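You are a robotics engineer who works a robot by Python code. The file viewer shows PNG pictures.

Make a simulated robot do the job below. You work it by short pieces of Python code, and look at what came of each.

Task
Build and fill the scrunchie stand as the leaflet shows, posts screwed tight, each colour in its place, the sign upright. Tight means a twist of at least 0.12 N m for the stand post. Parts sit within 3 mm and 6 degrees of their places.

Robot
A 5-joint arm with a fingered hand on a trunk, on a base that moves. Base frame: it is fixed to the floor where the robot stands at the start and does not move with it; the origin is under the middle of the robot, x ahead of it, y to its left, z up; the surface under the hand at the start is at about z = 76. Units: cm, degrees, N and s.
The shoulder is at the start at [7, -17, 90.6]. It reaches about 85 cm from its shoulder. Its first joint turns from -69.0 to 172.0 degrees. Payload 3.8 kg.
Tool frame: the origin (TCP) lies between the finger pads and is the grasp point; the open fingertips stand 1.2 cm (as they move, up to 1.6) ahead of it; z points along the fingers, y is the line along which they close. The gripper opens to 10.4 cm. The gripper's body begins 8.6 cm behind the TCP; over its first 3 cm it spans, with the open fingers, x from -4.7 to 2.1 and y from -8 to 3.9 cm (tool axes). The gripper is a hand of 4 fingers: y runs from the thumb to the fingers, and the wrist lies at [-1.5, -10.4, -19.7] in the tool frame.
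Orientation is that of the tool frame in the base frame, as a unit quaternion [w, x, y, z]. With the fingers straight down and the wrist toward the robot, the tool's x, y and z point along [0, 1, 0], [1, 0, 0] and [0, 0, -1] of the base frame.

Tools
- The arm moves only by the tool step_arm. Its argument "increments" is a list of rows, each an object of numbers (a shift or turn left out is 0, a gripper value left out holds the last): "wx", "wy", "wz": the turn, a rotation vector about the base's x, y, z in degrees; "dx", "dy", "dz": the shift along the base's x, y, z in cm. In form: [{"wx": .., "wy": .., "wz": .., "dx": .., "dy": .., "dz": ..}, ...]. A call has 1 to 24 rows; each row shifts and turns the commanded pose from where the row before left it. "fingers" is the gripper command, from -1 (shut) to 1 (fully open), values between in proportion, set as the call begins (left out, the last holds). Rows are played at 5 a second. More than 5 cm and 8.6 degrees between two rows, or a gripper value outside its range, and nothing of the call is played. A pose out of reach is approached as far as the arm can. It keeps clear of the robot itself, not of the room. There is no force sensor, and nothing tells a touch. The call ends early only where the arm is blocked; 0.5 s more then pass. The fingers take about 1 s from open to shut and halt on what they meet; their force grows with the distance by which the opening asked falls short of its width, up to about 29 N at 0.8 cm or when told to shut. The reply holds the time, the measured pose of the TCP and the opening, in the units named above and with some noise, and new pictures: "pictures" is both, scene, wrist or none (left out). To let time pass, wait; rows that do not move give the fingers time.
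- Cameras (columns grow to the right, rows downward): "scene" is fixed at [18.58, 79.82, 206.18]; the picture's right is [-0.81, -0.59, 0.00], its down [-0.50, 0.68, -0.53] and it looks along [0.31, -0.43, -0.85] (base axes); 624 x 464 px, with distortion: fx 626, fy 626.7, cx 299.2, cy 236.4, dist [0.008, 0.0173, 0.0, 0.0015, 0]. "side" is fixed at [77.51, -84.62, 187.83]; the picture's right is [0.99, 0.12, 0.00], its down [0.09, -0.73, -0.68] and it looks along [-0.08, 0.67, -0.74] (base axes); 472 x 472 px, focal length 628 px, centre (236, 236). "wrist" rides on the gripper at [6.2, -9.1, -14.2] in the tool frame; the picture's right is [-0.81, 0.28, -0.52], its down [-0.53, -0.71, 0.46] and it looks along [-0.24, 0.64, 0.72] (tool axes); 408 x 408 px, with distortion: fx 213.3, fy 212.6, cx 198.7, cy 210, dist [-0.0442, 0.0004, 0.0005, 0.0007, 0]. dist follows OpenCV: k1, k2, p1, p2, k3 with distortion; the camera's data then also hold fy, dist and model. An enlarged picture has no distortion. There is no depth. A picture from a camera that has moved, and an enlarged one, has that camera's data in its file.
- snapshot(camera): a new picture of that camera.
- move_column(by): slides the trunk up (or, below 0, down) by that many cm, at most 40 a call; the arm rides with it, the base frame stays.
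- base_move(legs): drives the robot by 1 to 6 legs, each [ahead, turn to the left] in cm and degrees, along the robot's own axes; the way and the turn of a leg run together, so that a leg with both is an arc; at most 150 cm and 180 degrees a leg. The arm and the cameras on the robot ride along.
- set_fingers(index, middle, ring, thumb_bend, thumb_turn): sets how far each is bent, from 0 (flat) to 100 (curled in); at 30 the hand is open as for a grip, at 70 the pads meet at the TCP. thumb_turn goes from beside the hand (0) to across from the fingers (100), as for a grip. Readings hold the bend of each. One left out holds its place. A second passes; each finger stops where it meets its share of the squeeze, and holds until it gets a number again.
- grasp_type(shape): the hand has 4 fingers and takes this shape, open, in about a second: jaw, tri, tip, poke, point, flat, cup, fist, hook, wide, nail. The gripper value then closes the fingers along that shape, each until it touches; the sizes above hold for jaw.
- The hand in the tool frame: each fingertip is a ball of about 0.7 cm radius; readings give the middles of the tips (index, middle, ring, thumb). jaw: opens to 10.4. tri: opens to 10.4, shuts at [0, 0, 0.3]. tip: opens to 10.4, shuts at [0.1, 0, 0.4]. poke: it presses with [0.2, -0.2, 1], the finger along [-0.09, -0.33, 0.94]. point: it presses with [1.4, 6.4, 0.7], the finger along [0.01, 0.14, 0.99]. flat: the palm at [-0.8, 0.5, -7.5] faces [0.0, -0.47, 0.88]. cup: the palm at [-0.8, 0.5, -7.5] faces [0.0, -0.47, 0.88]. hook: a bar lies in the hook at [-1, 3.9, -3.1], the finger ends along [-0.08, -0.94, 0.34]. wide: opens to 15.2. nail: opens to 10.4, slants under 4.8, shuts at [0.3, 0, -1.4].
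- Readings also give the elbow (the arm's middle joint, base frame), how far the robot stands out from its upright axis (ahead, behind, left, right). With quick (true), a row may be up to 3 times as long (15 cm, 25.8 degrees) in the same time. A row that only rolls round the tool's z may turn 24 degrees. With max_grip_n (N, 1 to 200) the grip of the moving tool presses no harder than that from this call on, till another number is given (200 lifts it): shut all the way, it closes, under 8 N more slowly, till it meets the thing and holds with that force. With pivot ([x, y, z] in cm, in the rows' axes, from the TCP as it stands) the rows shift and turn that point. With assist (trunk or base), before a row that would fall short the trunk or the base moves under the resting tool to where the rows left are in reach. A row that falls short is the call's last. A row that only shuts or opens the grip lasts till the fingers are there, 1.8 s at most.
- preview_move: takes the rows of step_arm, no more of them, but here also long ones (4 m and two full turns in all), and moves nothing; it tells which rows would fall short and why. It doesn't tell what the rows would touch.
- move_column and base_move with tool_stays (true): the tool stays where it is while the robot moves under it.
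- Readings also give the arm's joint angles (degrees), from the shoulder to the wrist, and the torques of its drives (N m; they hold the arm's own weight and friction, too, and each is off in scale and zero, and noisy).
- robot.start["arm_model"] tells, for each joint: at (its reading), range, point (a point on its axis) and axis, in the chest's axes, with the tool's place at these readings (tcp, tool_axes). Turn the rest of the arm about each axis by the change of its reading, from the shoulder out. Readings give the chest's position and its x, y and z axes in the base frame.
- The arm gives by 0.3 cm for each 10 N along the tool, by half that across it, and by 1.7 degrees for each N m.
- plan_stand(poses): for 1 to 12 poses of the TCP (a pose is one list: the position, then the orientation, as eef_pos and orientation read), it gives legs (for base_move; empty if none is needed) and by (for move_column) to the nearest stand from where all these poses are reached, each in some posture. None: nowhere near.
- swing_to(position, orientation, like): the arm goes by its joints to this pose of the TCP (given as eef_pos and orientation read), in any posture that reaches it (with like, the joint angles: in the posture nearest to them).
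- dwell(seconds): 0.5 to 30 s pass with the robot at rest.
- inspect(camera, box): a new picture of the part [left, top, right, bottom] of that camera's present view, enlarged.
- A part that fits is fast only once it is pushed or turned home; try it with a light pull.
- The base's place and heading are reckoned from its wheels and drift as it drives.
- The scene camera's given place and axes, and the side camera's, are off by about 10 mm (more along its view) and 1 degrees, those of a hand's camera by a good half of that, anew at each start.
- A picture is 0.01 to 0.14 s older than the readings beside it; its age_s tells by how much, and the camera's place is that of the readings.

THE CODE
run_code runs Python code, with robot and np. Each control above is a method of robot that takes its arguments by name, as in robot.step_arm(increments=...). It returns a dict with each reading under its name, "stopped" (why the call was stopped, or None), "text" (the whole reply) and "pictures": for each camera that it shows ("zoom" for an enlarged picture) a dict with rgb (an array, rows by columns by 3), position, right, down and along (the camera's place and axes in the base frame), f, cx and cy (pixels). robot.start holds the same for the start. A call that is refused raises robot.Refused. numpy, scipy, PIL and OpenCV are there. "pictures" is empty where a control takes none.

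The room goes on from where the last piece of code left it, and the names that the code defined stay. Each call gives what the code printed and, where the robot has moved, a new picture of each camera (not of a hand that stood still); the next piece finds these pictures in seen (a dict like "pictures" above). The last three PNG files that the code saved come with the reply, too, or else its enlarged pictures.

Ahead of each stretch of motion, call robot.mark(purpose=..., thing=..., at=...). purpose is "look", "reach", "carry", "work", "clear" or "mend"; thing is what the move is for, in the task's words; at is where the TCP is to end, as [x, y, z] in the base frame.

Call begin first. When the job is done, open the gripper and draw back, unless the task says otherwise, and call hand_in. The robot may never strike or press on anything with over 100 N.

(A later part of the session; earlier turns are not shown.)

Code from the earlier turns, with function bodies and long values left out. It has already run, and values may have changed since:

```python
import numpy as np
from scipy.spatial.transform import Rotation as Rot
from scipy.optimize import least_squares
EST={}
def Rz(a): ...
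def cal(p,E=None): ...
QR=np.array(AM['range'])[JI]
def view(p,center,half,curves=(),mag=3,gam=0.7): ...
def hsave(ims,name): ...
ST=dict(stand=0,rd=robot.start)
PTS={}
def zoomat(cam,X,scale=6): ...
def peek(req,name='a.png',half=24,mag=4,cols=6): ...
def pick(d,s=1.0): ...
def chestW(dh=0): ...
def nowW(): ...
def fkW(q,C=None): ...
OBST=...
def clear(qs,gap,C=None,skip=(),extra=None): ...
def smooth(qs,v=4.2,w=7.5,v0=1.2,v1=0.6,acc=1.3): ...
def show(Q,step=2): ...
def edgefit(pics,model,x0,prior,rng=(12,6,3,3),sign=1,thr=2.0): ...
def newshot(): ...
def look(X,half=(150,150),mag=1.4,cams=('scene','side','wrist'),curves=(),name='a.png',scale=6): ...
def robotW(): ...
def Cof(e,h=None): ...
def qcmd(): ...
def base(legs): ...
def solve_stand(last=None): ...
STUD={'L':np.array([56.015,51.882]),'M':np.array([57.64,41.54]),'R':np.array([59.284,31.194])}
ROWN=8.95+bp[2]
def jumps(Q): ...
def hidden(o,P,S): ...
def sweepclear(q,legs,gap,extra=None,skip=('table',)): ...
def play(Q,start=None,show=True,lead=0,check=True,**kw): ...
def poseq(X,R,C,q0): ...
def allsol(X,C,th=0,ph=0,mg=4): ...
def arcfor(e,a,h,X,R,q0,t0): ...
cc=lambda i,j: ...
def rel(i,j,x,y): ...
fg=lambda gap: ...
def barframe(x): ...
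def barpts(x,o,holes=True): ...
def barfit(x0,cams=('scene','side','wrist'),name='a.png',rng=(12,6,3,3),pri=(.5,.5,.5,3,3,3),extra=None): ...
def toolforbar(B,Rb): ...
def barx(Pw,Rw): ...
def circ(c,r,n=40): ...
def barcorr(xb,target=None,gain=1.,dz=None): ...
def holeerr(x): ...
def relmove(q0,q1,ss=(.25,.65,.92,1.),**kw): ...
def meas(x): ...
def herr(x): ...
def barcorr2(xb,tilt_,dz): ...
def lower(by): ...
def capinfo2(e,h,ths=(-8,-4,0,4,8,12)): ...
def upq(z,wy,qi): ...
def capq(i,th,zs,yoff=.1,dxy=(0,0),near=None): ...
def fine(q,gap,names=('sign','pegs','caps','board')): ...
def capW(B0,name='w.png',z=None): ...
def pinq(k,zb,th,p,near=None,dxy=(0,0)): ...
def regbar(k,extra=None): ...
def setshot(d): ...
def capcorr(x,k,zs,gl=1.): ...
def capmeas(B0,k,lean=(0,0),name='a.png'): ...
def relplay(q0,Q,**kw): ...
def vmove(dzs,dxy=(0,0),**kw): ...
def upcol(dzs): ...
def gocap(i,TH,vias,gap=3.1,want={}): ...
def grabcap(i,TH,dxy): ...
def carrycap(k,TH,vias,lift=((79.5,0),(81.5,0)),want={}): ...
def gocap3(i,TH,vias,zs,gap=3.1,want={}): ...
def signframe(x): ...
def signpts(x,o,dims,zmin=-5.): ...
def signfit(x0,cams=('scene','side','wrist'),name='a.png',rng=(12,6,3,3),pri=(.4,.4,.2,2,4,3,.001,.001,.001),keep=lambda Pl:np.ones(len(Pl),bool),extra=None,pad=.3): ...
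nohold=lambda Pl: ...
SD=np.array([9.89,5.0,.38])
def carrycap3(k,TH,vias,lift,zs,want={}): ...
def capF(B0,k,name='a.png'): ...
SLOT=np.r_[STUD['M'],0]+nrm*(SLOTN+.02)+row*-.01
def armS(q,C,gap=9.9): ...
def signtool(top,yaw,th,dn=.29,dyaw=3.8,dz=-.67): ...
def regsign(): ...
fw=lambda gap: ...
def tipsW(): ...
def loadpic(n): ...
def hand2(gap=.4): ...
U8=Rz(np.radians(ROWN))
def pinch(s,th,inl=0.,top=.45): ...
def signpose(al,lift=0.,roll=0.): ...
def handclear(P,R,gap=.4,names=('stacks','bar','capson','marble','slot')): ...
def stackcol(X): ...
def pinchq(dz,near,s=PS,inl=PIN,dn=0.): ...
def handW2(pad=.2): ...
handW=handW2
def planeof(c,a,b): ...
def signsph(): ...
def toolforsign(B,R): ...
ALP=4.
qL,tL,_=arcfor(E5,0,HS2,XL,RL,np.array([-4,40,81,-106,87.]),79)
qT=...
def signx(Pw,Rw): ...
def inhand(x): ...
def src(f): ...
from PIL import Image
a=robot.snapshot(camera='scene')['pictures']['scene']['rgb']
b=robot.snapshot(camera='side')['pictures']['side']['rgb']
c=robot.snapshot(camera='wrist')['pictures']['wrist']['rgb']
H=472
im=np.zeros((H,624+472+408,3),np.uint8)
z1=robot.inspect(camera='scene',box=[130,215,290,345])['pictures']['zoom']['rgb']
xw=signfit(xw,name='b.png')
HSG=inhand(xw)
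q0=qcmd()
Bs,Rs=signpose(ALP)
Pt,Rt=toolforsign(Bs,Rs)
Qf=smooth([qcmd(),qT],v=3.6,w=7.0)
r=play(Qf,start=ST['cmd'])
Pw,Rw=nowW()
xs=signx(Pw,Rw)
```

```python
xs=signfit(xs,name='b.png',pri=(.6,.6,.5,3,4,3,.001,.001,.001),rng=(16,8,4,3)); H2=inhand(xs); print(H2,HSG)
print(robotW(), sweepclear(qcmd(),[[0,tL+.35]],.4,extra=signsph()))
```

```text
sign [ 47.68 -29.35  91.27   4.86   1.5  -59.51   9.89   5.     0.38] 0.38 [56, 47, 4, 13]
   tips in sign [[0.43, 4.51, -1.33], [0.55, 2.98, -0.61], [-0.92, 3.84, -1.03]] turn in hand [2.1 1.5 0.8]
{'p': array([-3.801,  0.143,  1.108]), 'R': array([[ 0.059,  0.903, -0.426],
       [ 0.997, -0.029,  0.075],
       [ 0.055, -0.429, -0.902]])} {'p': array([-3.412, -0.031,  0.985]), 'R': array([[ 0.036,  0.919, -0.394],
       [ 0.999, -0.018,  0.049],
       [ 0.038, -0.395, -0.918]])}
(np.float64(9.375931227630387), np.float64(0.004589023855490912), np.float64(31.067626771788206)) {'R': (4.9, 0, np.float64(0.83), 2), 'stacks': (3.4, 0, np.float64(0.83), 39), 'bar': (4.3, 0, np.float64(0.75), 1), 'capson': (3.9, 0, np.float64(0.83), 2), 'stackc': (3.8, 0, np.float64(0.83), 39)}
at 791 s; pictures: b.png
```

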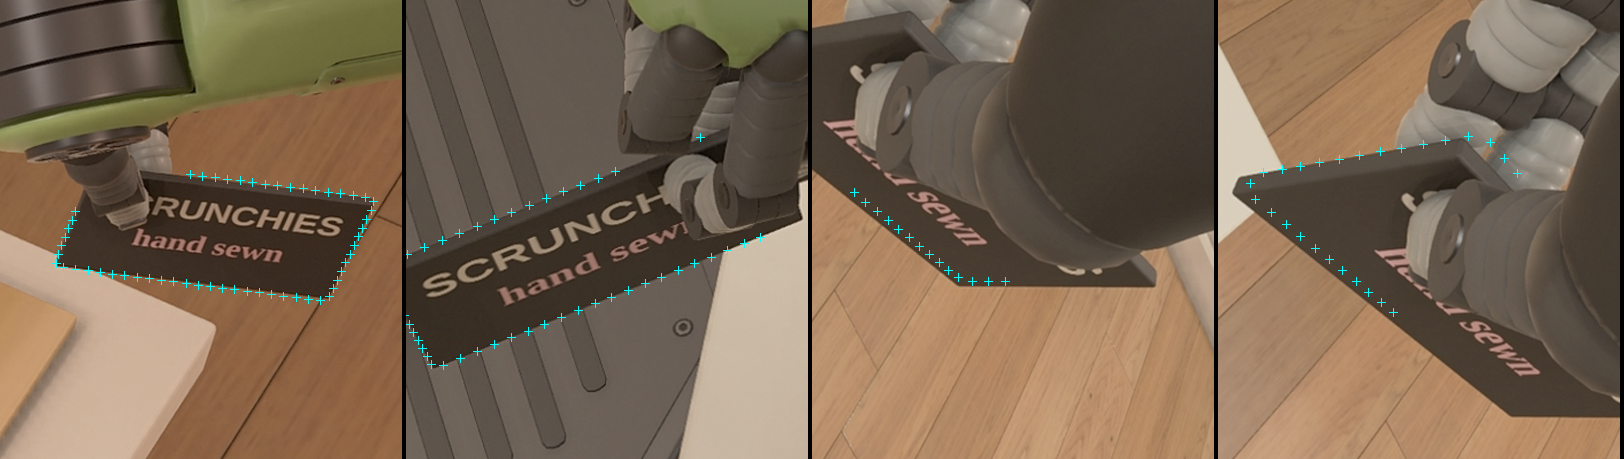

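```python
r=base([[0,tL+.35]]); newshot()
print(robotW(),r['fingertips'])
print(peek({'scene':['Hs1','Hs2','Hs3','Hs4'],'side':['Hs1','Hs2','Hs3','Hs4']},'a.png',half=32,mag=3,cols=8))
print([ (k,np.round(v,2)) for k,v in PTS.items() if k[0]=='H'], [ (k,np.round(v,2)) for k,v in EST.items() if isinstance(k,str) and k[0]=='H'])
```

```text
t 794.8 None [9.58, -0.11, 110.3] [9.36, 0.04, 140.78]
(np.float64(9.327340687210025), np.float64(0.13548928263676333), np.float64(110.96645797655823)) [[0.86, 0.51, 0.4], [-0.87, 0.56, 0.41], [-2.42, -0.42, -6.53], [0.14, -0.73, 0.34]]
['sc:Hs1', 'sc:Hs2', 'sc:Hs3', 'sc:Hs4', 'si:Hs1', 'si:Hs2', 'si:Hs3', 'si:Hs4']
[] [('Hdot', array([  6.18,  -8.82, -14.34])), ('Hidx', array([0.64, 5.78, 0.28])), ('Hmid', array([-1.1 ,  5.87,  0.36])), ('Hrng', array([-2.83,  5.87, -0.04])), ('Hs1', array([ -0.08,  -2.53, -13.42])), ('Hs2', array([ -2.49,  -2.51, -13.42])), ('Hs3', array([ -0.08,  -0.06, -11.6 ])), ('Hs4', array([ -2.5 ,  -0.07, -11.59])), ('Hthb', array([-0.02, -5.96,  0.24])), ('Hw1', array([ -2.61,  -3.42, -14.91])), ('Hw2', array([  3.31,  -6.6 , -14.6 ]))]
at 795 s; pictures: scene, wrist, side, a.png
```

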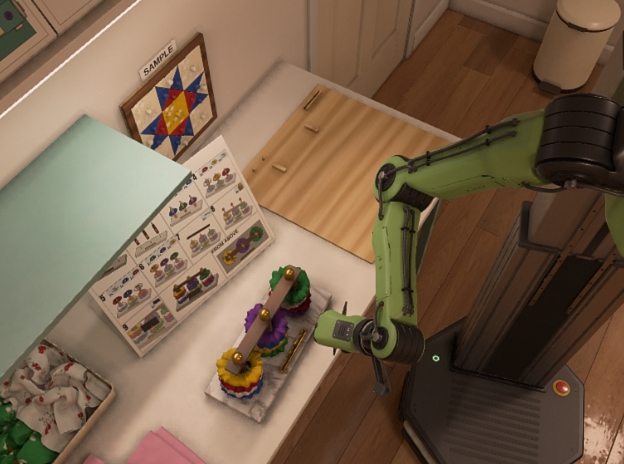

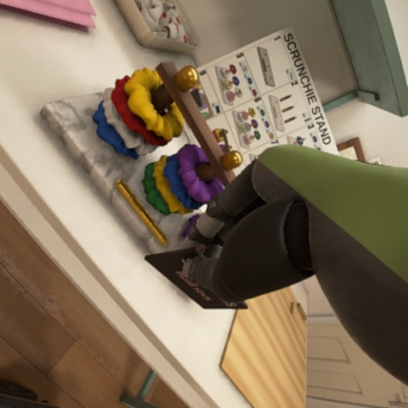

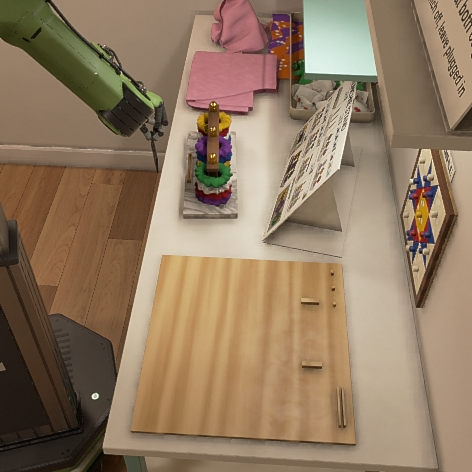

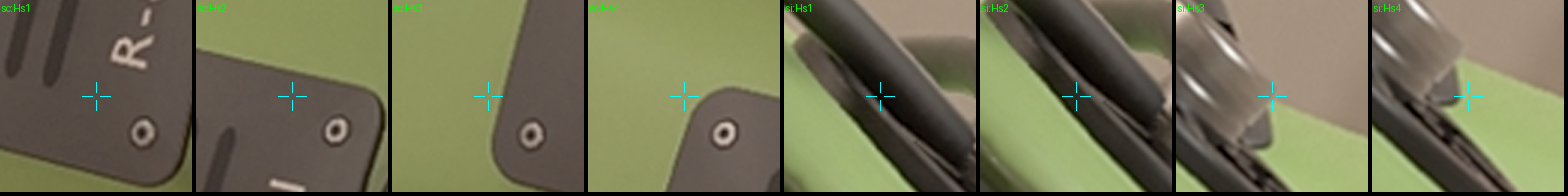

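```python
pick({'sc:Hs1':rel(0,0,142,132),'sc:Hs2':rel(1,0,336,129),'sc:Hs3':rel(2,0,531,134),'sc:Hs4':rel(3,0,724,132)})
solve_stand()
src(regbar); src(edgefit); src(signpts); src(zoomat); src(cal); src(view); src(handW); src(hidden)
print([k for k in EST if isinstance(k,str)], list(PTS))
print(robotW())
```

```text
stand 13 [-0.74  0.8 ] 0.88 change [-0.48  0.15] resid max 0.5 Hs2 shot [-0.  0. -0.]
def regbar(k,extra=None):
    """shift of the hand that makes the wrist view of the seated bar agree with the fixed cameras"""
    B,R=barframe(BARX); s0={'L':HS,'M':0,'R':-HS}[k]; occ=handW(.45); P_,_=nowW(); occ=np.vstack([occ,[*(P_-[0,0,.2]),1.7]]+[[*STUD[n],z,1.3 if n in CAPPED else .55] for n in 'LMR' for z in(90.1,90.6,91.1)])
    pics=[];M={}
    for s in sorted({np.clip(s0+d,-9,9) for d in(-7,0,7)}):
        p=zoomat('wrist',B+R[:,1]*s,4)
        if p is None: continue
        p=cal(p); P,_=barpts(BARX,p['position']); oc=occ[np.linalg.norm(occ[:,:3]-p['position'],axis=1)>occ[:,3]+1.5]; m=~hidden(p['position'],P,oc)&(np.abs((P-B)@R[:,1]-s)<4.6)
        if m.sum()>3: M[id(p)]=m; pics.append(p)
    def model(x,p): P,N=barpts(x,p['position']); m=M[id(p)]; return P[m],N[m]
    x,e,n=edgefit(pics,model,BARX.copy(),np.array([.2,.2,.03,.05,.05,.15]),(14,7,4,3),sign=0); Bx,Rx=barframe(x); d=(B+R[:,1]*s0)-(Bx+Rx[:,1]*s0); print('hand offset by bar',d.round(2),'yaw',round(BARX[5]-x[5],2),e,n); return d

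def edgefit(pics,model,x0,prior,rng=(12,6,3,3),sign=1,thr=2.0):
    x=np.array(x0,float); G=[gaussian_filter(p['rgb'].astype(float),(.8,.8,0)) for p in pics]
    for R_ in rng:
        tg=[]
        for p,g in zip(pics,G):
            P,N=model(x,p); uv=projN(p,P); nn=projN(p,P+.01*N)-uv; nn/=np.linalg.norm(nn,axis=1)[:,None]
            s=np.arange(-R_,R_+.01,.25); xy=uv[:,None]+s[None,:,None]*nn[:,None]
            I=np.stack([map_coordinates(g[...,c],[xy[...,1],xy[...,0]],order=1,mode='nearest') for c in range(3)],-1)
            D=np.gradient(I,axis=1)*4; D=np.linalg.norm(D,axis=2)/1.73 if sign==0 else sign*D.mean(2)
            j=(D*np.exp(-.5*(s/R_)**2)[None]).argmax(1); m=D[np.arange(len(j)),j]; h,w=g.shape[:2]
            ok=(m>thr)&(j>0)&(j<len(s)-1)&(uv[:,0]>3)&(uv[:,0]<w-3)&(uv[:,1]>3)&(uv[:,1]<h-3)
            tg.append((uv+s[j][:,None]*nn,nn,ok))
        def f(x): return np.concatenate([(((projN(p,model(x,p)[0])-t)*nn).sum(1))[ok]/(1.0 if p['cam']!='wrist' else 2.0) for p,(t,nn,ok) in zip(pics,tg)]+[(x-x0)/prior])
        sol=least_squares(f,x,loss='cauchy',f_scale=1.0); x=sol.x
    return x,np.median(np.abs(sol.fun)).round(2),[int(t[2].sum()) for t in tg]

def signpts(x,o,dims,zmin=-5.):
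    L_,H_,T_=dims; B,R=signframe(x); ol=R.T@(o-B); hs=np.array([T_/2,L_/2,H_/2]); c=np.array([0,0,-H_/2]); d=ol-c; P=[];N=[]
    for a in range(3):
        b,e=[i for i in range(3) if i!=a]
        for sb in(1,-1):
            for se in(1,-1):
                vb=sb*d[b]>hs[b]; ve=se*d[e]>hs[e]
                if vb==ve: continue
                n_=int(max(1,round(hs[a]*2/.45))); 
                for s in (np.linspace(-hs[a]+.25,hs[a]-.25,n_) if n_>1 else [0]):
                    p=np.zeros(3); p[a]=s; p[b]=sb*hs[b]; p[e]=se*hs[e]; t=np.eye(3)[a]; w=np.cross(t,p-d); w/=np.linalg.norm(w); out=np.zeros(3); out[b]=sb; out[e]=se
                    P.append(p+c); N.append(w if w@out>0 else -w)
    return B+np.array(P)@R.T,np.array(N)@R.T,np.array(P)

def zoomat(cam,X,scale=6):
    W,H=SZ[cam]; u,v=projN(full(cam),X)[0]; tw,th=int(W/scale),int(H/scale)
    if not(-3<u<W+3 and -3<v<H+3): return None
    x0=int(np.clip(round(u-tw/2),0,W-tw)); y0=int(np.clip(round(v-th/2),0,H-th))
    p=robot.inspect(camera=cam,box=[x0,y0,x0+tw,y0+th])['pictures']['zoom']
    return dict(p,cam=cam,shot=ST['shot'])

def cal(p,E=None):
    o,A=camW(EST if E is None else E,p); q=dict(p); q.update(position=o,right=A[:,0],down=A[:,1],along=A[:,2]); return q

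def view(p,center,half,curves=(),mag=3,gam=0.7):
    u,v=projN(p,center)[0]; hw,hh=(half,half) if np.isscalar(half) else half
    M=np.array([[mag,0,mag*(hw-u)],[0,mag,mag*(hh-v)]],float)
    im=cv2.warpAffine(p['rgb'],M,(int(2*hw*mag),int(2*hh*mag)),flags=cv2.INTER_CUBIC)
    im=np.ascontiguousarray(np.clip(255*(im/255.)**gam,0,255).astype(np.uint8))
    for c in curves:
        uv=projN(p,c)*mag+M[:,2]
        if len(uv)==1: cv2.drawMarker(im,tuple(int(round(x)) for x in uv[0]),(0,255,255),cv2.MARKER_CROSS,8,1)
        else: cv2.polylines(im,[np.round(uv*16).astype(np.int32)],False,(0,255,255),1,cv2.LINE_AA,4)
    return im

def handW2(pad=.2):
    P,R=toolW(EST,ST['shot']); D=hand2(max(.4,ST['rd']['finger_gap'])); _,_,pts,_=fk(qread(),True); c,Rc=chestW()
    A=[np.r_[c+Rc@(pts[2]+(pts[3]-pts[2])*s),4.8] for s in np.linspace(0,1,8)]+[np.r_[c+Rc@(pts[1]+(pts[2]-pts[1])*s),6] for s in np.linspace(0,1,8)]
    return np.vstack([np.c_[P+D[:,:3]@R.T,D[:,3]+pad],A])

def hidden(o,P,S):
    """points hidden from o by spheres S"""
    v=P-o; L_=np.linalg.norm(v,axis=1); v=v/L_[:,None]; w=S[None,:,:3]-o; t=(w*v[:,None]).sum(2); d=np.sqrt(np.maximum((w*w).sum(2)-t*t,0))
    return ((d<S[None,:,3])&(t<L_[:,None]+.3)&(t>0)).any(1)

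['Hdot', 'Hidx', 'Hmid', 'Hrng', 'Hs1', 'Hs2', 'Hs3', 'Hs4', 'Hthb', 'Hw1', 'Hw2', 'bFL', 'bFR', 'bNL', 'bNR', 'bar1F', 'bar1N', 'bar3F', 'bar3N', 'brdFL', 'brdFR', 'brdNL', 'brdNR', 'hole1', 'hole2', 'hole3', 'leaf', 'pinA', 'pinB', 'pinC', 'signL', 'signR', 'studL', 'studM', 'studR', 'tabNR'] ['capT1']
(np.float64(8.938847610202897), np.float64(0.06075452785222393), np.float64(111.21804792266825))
at 795 s; pictures: none, as the robot has not moved
```

```python
def slotc(z=79.27,S=None,yaw=None,hl=5.1,hw=.235):
    S=SLOT if S is None else S; U=Rz(np.radians(ROWN if yaw is None else yaw))
    return np.r_[S[:2],z]+np.array([[hw,hl,0],[hw,-hl,0],[-hw,-hl,0],[-hw,hl,0],[hw,hl,0]])@U.T
ims=[]
for c in('scene','side','wrist'):
    p=cal(zoomat(c,np.r_[SLOT[:2],79.],6 if c!='wrist' else 4))
    for cv in ([],[slotc()]):
        ims.append(view(p,np.r_[SLOT[:2],79.],(120,170) if c!='wrist' else (150,170),cv,2.0))
hsave(ims[:4],'a.png'); hsave(ims[4:],'b.png')
Pw,Rw=nowW(); xs=signx(Pw,Rw); xs=signfit(xs,name='c.png',pri=(.6,.6,.5,3,4,3,.001,.001,.001),rng=(16,8,4,3)); H2=inhand(xs); print(H2)
```

```text
sign [44.39 32.76 90.96  5.91  1.83 20.46  9.89  5.    0.38] 0.24 [24, 58, 14, 24]
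   tips in sign [[0.76, 4.25, -1.24], [0.71, 2.7, -0.47], [-0.52, 3.66, -0.97]] turn in hand [3.3 1.9 0.4]
{'p': array([-3.533, -0.054,  1.15 ]), 'R': array([[ 0.056,  0.894, -0.445],
       [ 0.996, -0.021,  0.083],
       [ 0.065, -0.448, -0.892]])}
at 795 s; pictures: a.png, b.png, c.png
```

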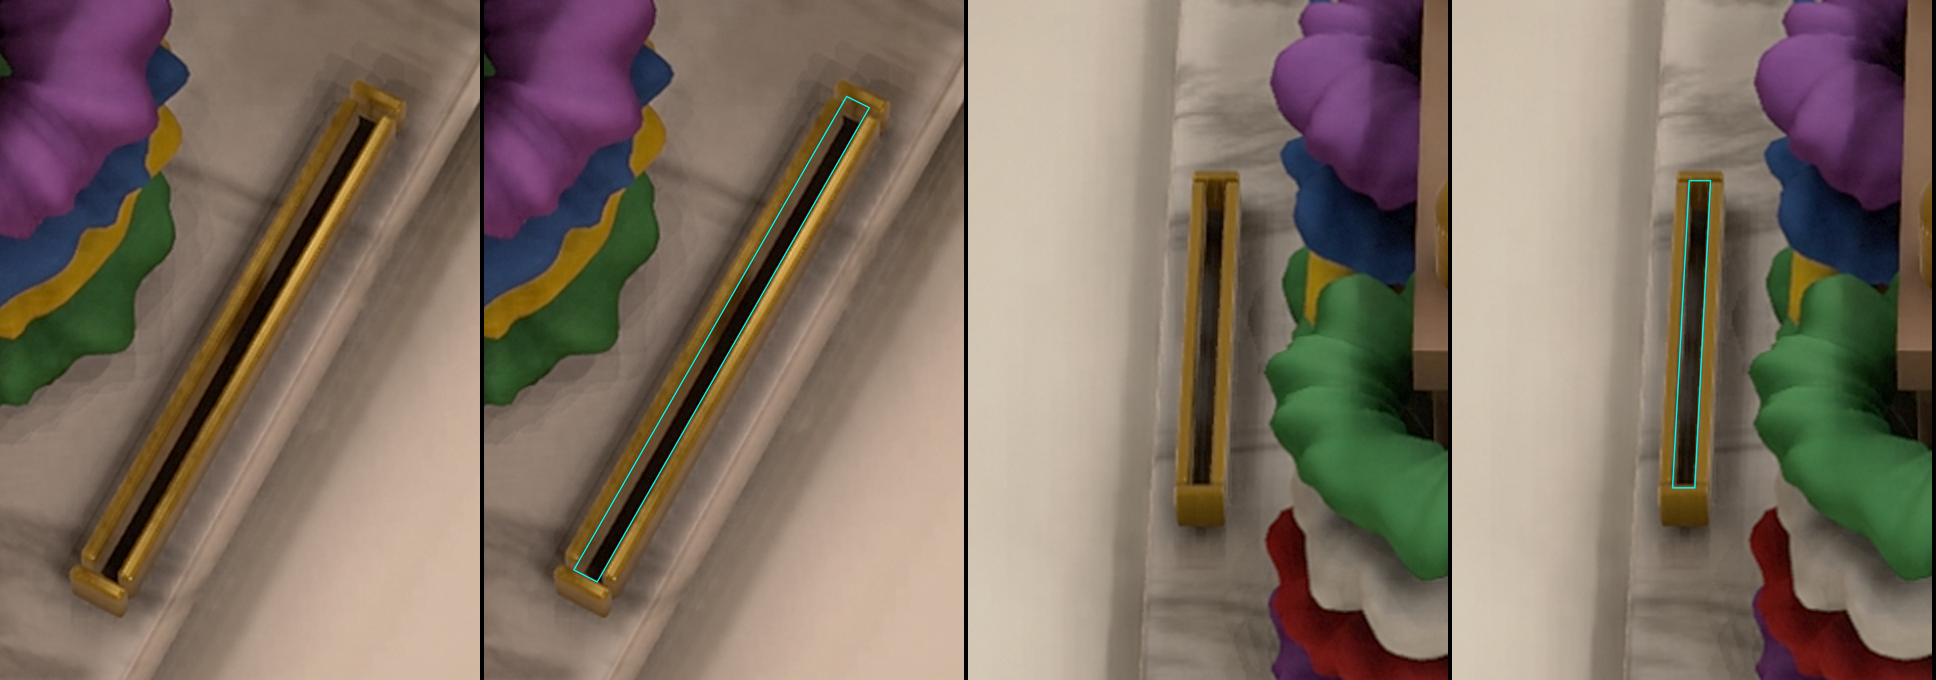

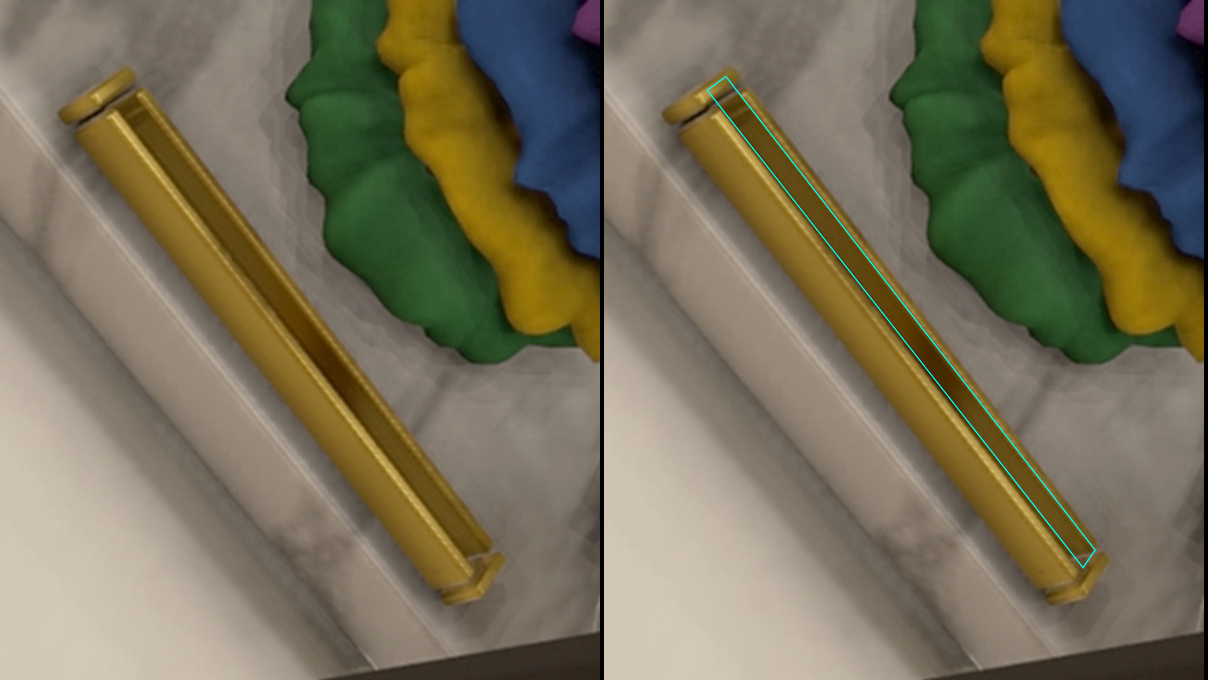

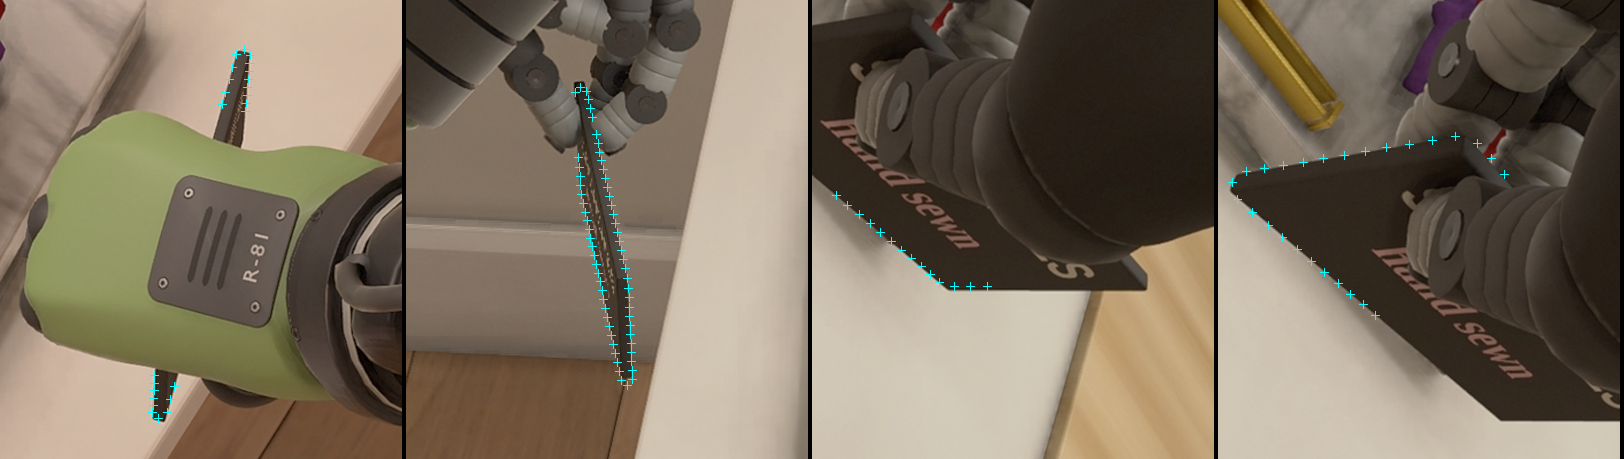

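```python
HSG=H2
e=robotW(); h=ST['h0']+ST['col']; print(e,h)
def solve6(B,R,q0,h0):
    Pt,Rt=toolforsign(B,R)
    def f(v):
        P,Rr=fkW(v[:5],Cof(e,v[5])); return np.r_[P-Pt,np.degrees(Rot.from_matrix(Rr@Rt.T).as_rotvec())*.2]
    so=least_squares(f,np.r_[q0,h0]); return so.x,np.abs(so.fun).max().round(3)
for al in(0,2,4,6):
  for roll in(-3,0,2.5):
    lift=abs(np.sin(np.radians(roll)))*4.95
    B,R=signpose(al,lift,roll); Pt,Rt=toolforsign(B,R); v,res=solve6(B,R,qL,135)
    print(al,roll,v.round(1),res,handclear(Pt,Rt,.4,('stackc','stacks','bar','capson')),handclear(Pt,Rt,1.3,('stackc',)))
```

```text
(np.float64(8.938847610202897), np.float64(0.06075452785222393), np.float64(111.21804792266825)) 141.04999999999998
0 -3 [  -0.5   40.    74.7 -107.1   83.2  134. ] 0.0 {'stackc': -0.19, 'stacks': -0.56, 'bar': 0.98, 'capson': 2.08} {'stackc': -0.29}
0 0 [  -1.9   39.    73.6 -102.7   86.4  136. ] 0.0 {'stackc': -0.0, 'stacks': -0.38, 'bar': 0.97, 'capson': 2.35} {'stackc': -0.16}
0 2.5 [ -3.1  38.4  72.9 -99.2  89.  137.8] 0.0 {'stackc': -0.2, 'stacks': -0.58, 'bar': 0.86, 'capson': 2.63} {'stackc': -0.39}
2 -3 [  -1.8   41.6   79.9 -111.8   83.9  131.6] 0.0 {'stackc': -0.02, 'stacks': -0.39, 'bar': 1.26, 'capson': 2.42} {'stackc': -0.13}
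2 0 [  -3.3   40.6   79.  -107.4   87.2  133.6] 0.0 {'stackc': 0.15, 'stacks': -0.23, 'bar': 1.25, 'capson': 2.67} {'stackc': -0.02}
2 2.5 [  -4.7   39.9   78.5 -104.1   89.9  135.4] 0.0 {'stackc': -0.03, 'stacks': -0.41, 'bar': 1.15, 'capson': 2.95} {'stackc': -0.23}
4 -3 [  -2.7   43.3   84.7 -116.3   84.3  129.1] 0.0 {'stackc': 0.17, 'stacks': -0.21, 'bar': 1.51, 'capson': 2.76} {'stackc': 0.05}
4 0 [  -4.4   42.2   83.9 -112.    87.8  131.1] 0.0 {'stackc': 0.31, 'stacks': -0.07, 'bar': 1.51, 'capson': 3.01} {'stackc': 0.12}
4 2.5 [  -5.9   41.6   83.7 -108.7   90.6  133. ] 0.0 {'stackc': 0.15, 'stacks': -0.23, 'bar': 1.45, 'capson': 3.29} {'stackc': -0.05}
6 -3 [  -3.3   45.1   89.2 -120.7   84.6  126.6] 0.0 {'stackc': 0.35, 'stacks': -0.01, 'bar': 1.79, 'capson': 3.11} {'stackc': 0.24}
6 0 [  -5.2   44.    88.5 -116.4   88.2  128.7] 0.0 {'stackc': 0.48, 'stacks': 0.1, 'bar': 1.78, 'capson': 3.35} {'stackc': 0.27}
6 2.5 [  -6.8   43.3   88.4 -113.2   91.2  130.5] 0.0 {'stackc': 0.34, 'stacks': -0.04, 'bar': 1.69, 'capson': 3.61} {'stackc': 0.12}
at 795 s; pictures: none, as the robot has not moved
```

```python
def who(Pt,Rt,gap,n='stackc',k=3):
    D=hand2(gap); X=Pt+D[:,:3]@Rt.T; d=OBST[n](X)-D[:,3]; j=np.argsort(d)[:k]; return [(int(i),round(float(d[i]),2),((X[i]-np.r_[SLOT[:2],0])@U8).round(1).tolist()) for i in j]
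for al,roll,up in[(5,0,0),(5,0,.3),(5,2.5,0),(5,2.5,.2),(5,-2.5,0),(5,-2.5,.2),(6,1.5,.2),(6,-1.5,.2),(7,-2,.2),(7,2,.2)]:
    lift=abs(np.sin(np.radians(roll)))*4.95+up
    B,R=signpose(al,lift,roll); Pt,Rt=toolforsign(B,R); v,res=solve6(B,R,qL,135)
    print(al,roll,up,v.round(1),who(Pt,Rt,.4,k=2),who(Pt,Rt,1.2,k=1))
    print('      path',[handclear(Pt+[0,0,z],Rt,.4,('stackc','bar','capson')) for z in(1,2.5,4,6)])
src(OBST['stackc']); print(QR); print({k:((np.r_[STUD[k],0]-np.r_[SLOT[:2],0])@U8).round(2) for k in 'LMR'})
```

```text
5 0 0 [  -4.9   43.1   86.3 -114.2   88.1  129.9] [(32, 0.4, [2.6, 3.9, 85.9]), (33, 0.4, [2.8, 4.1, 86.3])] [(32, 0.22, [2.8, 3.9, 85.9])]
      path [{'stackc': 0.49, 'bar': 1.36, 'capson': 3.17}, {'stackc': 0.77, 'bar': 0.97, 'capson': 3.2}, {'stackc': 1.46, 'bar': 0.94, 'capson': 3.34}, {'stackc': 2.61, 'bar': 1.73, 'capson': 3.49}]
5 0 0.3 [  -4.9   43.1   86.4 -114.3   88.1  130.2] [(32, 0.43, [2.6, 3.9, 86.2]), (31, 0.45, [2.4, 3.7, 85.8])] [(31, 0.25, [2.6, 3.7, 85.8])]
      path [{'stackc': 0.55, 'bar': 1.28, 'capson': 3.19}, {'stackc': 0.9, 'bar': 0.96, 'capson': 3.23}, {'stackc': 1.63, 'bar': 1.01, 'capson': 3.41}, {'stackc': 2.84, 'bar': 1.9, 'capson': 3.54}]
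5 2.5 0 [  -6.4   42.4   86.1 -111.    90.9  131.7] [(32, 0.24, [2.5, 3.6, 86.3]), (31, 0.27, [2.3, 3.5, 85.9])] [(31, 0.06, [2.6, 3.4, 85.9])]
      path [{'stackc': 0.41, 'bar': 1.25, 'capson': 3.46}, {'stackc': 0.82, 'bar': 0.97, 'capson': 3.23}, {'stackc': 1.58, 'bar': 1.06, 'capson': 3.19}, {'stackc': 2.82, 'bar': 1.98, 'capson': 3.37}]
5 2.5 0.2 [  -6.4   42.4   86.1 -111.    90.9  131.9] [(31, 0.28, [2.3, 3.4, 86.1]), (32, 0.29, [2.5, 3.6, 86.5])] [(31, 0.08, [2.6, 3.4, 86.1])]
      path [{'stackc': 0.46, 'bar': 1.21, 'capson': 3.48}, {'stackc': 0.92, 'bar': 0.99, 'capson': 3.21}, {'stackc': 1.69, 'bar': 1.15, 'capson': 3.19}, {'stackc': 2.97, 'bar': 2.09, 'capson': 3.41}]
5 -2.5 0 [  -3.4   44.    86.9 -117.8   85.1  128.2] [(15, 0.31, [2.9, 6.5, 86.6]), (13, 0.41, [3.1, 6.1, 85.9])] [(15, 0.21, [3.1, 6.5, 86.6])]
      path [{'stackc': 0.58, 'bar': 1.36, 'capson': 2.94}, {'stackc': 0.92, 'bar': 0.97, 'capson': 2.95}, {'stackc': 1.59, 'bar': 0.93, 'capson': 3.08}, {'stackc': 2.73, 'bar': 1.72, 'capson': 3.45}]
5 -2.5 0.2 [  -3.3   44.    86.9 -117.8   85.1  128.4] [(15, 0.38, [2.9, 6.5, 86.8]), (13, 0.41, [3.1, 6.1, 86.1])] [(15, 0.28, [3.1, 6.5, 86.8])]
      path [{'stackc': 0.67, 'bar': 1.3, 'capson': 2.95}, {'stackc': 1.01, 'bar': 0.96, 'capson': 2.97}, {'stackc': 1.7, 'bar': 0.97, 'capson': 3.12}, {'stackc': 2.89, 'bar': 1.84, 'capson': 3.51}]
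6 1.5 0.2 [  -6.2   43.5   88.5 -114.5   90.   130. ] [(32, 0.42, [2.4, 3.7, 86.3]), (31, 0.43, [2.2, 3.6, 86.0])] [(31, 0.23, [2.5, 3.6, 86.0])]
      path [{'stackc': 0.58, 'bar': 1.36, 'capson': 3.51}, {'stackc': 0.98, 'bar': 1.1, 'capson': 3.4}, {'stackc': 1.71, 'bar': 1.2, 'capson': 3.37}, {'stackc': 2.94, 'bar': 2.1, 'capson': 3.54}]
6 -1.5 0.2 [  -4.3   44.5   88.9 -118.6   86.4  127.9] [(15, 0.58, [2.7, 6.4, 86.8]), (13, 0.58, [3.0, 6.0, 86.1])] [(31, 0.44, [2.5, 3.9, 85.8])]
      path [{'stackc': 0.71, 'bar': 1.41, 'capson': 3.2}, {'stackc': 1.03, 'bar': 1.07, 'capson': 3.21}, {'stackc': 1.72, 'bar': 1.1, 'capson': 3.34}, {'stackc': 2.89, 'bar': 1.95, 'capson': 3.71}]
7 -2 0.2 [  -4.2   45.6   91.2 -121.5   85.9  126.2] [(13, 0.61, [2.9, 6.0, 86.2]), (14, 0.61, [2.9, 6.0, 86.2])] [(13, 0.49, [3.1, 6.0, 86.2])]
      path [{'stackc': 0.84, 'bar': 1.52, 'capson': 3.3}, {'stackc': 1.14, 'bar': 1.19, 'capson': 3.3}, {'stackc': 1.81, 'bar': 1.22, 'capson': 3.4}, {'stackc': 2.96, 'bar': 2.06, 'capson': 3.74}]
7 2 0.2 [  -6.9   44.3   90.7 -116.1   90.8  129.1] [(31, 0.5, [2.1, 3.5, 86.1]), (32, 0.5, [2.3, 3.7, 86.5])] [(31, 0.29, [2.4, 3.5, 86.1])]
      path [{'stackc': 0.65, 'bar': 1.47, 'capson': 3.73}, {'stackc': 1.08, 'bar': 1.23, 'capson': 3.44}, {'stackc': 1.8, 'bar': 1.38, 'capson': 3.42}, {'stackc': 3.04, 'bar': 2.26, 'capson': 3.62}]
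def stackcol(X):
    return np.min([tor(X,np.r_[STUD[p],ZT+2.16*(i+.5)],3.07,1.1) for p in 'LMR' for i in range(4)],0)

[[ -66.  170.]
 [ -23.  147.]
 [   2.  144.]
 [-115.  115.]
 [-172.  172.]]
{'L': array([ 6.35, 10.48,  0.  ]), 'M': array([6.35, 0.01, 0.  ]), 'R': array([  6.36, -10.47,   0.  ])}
at 795 s; pictures: none, as the robot has not moved
```

```python
ALP,ROLL=3.,2.
def target(up=0.):
    B,R=signpose(ALP,abs(np.sin(np.radians(ROLL)))*4.95+up,ROLL); return B+U8[:,1]*.02,R
Bs,Rs=target(); v,res=solve6(Bs,Rs,qL,135); qL,HS2=v[:5],v[5]; print(v.round(1),res)
q0=qcmd(); Qf=smooth([q0,qL],v=2.6,w=5.); show(Qf,1); print(jumps(Qf),clear(Qf,.4,extra=signsph()))
Pt,Rt=toolforsign(Bs,Rs); print([handclear(Pt+[0,0,z],Rt,.1,('stackc','bar','capson')) for z in(0,1.2,2.5,4,6,h-HS2)])
cl=clear(Qf,.4,extra=signsph(),skip=('stacks',)); assert min(v_[0] for v_ in cl.values())>.6,cl
robot.mark(purpose='carry',thing='sign',at=[float(v) for v in (Pt+[0,0,1.3]).round(1)])
r=play(Qf,start=ST['cmd']); newshot(); print(r['fingertips'])
Pw,Rw=nowW(); xs=signx(Pw,Rw); print(xs.round(2)); xs=signfit(xs,name='c.png',pri=(.6,.6,.5,3,4,3,.001,.001,.001),rng=(16,8,4,3)); H2=inhand(xs)
def rep(x):
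    B,R=signframe(x); o=np.r_[SLOT[:2],79.27]
    L=(B+R@[0,SD[0]/2,-SD[1]]-o)@U8; Rr=(B+R@[0,-SD[0]/2,-SD[1]]-o)@U8
    print('left corner',L.round(3),'right corner',Rr.round(3),'along',((L+Rr)[1]/2).round(3),'roll %.1f lean %.1f yaw %.1f'%(x[3],x[4],x[5]-ROWN)); return L,Rr
rep(xs)
```

```text
[  -5.    40.9   81.2 -107.1   89.7  133.8] 0.0
6 [[44.3, 37.4, 90.6, 21.4], [45.9, 38.9, 90.3, 22.5], [47.6, 40.4, 90.2, 23.5], [49.1, 41.7, 90.2, 24.5], [50.2, 42.6, 90.3, 25.2], [50.9, 43.0, 90.4, 25.6]]
(array([3.7, 0.6, 5.9, 0.5, 0.8]), np.float64(6.0)) {'stacks': (1.2, 5, 30), 'stackc': (1.6, 5, 30), 'M': (4.5, 5, 30), 'bar': (2.9, 5, 1), 'capson': (3.9, 5, 5), 'L': (5.2, 5, 2)}
[{'stackc': 0.17, 'bar': 1.36, 'capson': 3.05}, {'stackc': 0.38, 'bar': 1.07, 'capson': 3.09}, {'stackc': 0.74, 'bar': 0.81, 'capson': 3.2}, {'stackc': 1.52, 'bar': 0.84, 'capson': 3.13}, {'stackc': 2.75, 'bar': 1.79, 'capson': 3.3}, {'stackc': 3.61, 'bar': 2.43, 'capson': 3.53}]
t 797.2 gap 0.01 q [  -5.2   41.2   82.4 -107.9   89.7] tq [ 4.15 11.49  3.1  -0.45  0.07] err [-0.1  -0.06  0.06] [ 0.11 -0.12  0.22] world [50.78 42.99 90.42] yaw 6.9
[[0.86, 0.51, 0.4], [-0.87, 0.56, 0.41], [-2.42, -0.42, -6.53], [0.14, -0.73, 0.34]]
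[51.12 39.31 90.82  2.1  -3.13  8.43]
sign [51.03 39.43 90.9   2.2  -3.24  8.57  9.89  5.    0.38] 0.25 [25, 63, 15, 26]
   tips in sign [[0.84, 4.11, -1.33], [0.79, 2.56, -0.56], [-0.44, 3.53, -1.06]] turn in hand [ 0.1 -0.1  0.2]
left corner [-0.15   5.09   6.834] right corner [-0.058 -4.793  6.454] along 0.149 roll 2.2 lean -3.2 yaw 0.5
at 797 s; pictures: scene, wrist, side, c.png
```

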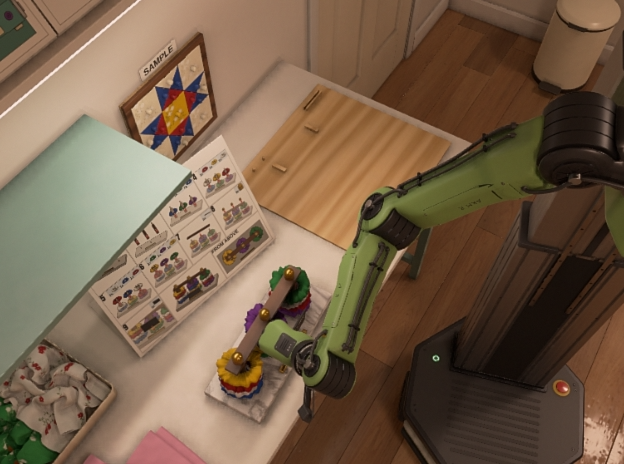

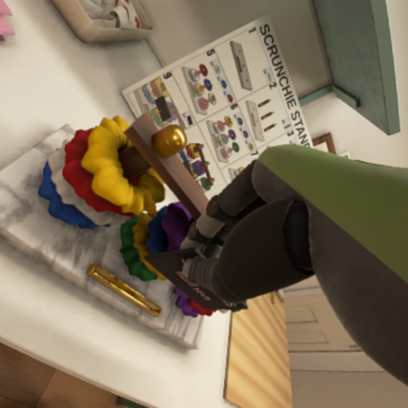

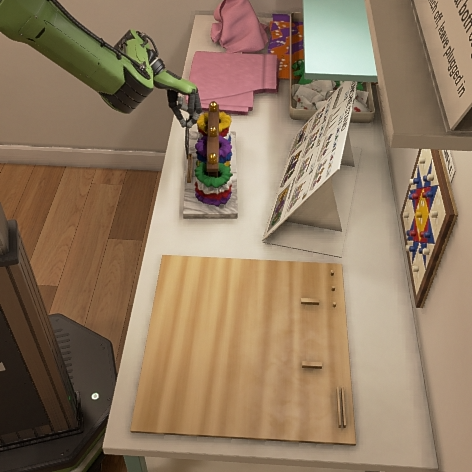

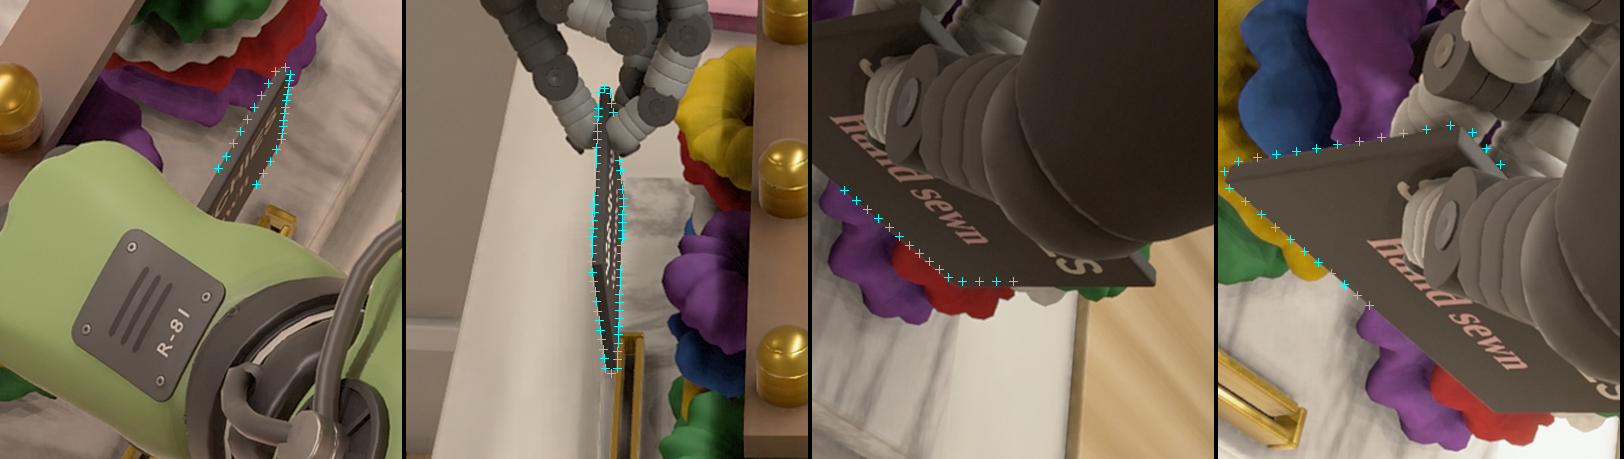

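```python
r=lower(-6.1)
Pw,Rw=nowW(); xs=xs.copy(); xs[2]-=6.1
xs=signfit(xs,cams=('scene','side'),name='c.png',pri=(.3,.3,.2,2,3,3,.001,.001,.001),rng=(10,6,3,3)); rep(xs); H2=inhand(xs)
def signbox(x,zs=(0,-5)):
    B,R=signframe(x); cs=[]
    for t in(-SD[2]/2,SD[2]/2): cs.append(B+np.array([[t,SD[0]/2,0],[t,-SD[0]/2,0],[t,-SD[0]/2,-5],[t,SD[0]/2,-5],[t,SD[0]/2,0]])@R.T)
    return cs
def ends(x,name='a.png',ov=True):
    ims=[]; o=np.r_[SLOT[:2],79.4]
    for c,s,sc,hf,mg in(('side',-4.9,6,(50,62),3.6),('scene',-4.9,6,(50,62),3.6),('wrist',4.9,6,(90,112),2.),('wrist',-4.9,6,(90,112),2.)):
        X=o+U8[:,1]*s; p=cal(zoomat(c,X,sc)); ims.append(view(p,X,hf,[slotc()]+signbox(x) if ov else [],mg))
    hsave(ims,name)
ends(xs,'a.png',False); ends(xs,'b.png')
```

```text
t 798.5 None gap 0.01 tq [ 4.86 10.73  3.2  -0.37  0.12] err [ 0.   -0.02  0.03] chest 134.67 [[0.86, 0.51, 0.4], [-0.87, 0.56, 0.41], [-2.42, -0.42, -6.53], [0.14, -0.73, 0.34]]
sign [51.09 39.57 84.88  2.19 -3.35  8.4   9.89  5.    0.38] 0.24 [27, 61]
left corner [-0.05   5.218  0.806] right corner [ 0.014 -4.665  0.429] along 0.276 roll 2.2 lean -3.4 yaw 0.3
   tips in sign [[0.85, 4.01, -1.43], [0.8, 2.46, -0.67], [-0.43, 3.42, -1.16]] turn in hand [ 0.1 -0.2  0. ]
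at 798 s; pictures: scene, wrist, side, c.png, a.png, b.png
```

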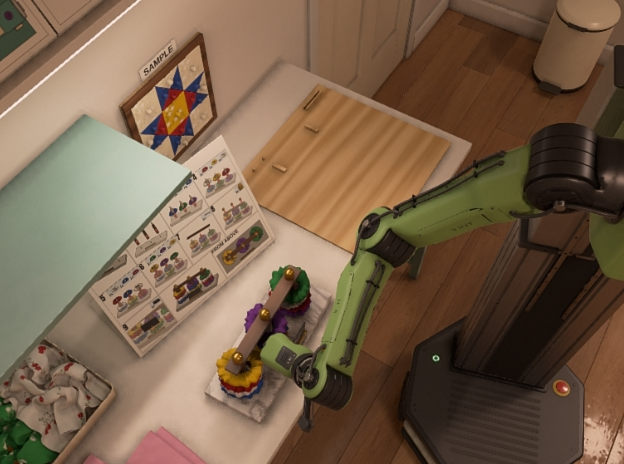

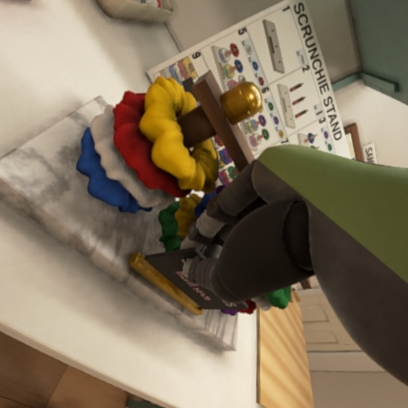

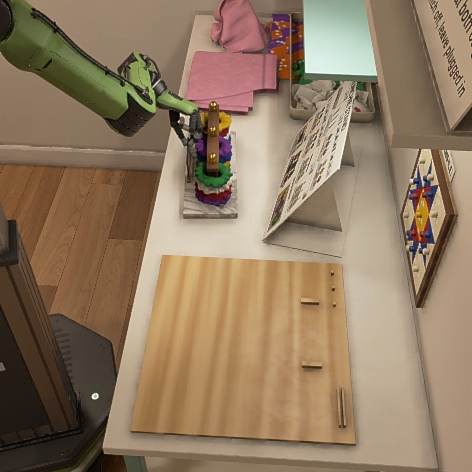

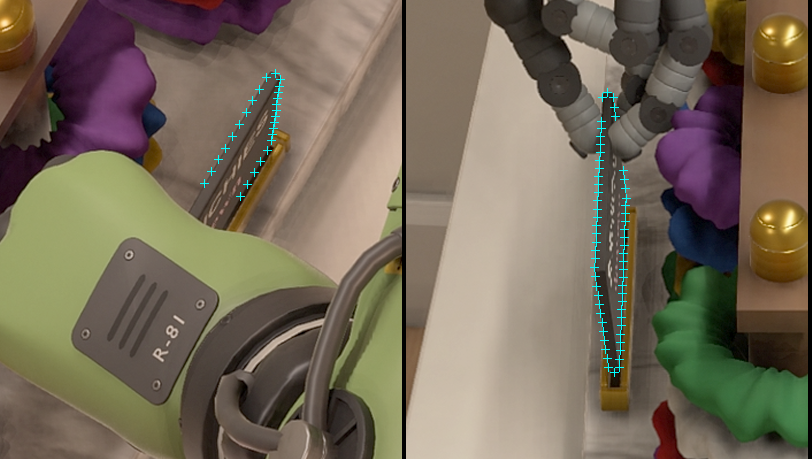

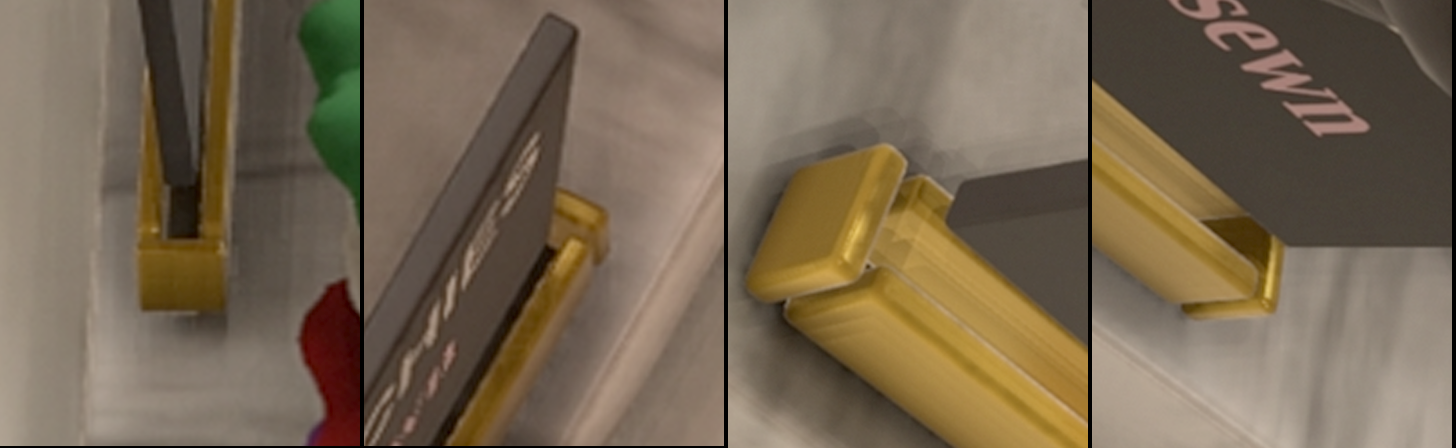

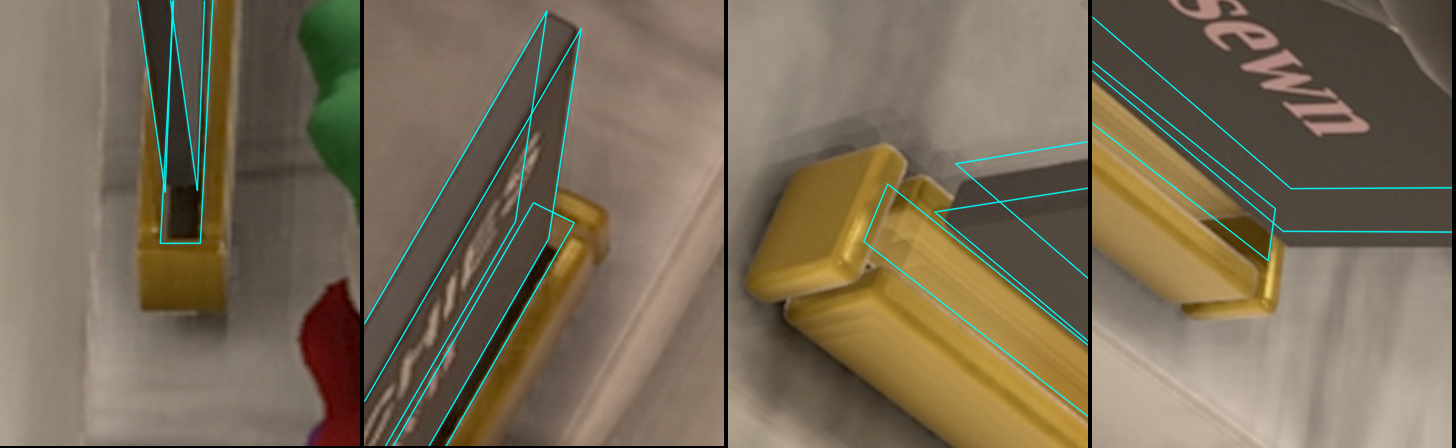

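```python
def signcorr(x,zr=.22,along=0.,ar=0.,al_=0.,roll=None,lean=None,wz=3.,wl=.03,wr=.05):
    q0=qcmd(); P0,R0=fkW(q0); B,R=signframe(x); o=np.r_[SLOT[:2],79.27]; pl=R0.T@(B-P0); Rl=R0.T@R
    def xs_(q):
        P,Rt=fkW(q); Rb=Rt@Rl; y=np.degrees(np.arctan2(-Rb[0,1],Rb[1,1])); w=np.degrees(Rot.from_matrix(Rz(np.radians(-y))@Rb).as_rotvec()); return np.r_[P+Rt@pl,w[0],w[1],y]
    def f(q):
        x_=xs_(q); B_,R_=signframe(x_); L=(B_+R_@[0,SD[0]/2,-SD[1]]-o)@U8; Rr=(B_+R_@[0,-SD[0]/2,-SD[1]]-o)@U8
        return np.r_[(Rr[0]-ar)*10,(L[0]-al_)*2,((L+Rr)[1]/2-along)*5,(Rr[2]-zr)*wz,(x_[3]-(x[3] if roll is None else roll))*wr,(x_[4]-(x[4] if lean is None else lean))*wl]
    q1=least_squares(f,q0).x; print('dq',(q1-q0).round(2),'dP',((fkW(q1)[0]-P0)@U8).round(3)); x1=xs_(q1); rep(x1); return q0,q1,x1
q0,q1,x1=signcorr(xs,lean=-3)
robot.mark(purpose='carry',thing='sign',at=[float(v) for v in fkW(q1)[0].round(1)])
r=relmove(q0,q1,ss=(.5,1.)); print(r['fingertips'])
xs=signfit(x1,cams=('scene','side'),name='c.png',pri=(.3,.3,.2,2,3,3,.001,.001,.001),rng=(10,6,3,3)); rep(xs)
ends(xs,'a.png',False); ends(xs,'b.png')
```

```text
dq [-0.16 -0.14 -0.33  0.07  0.41] dP [ 0.036 -0.269 -0.223]
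left corner [-0.     4.942  0.58 ] right corner [ 0.    -4.942  0.22 ] along 0.0 roll 2.1 lean -3.5 yaw -0.1
t 799.7 gap 0.01 q [  -5.1   40.9   81.7 -107.5   90.1] tq [ 4.96 11.25  3.17 -0.44  0.05] err [-0.14  0.07 -0.02] [ 0.24 -0.04  0.06] world [50.81 42.85 84.02] yaw 6.3
[[0.86, 0.51, 0.4], [-0.87, 0.56, 0.41], [-2.42, -0.42, -6.53], [0.01, -0.87, 0.43]]
sign [51.03 39.29 84.58  2.07 -2.99  8.25  9.89  5.    0.38] 0.07 [27, 61]
left corner [-0.164  4.945  0.5  ] right corner [-0.127 -4.939  0.144] along 0.003 roll 2.1 lean -3.0 yaw 0.2
at 800 s; pictures: scene, wrist, side, c.png, a.png, b.png
```

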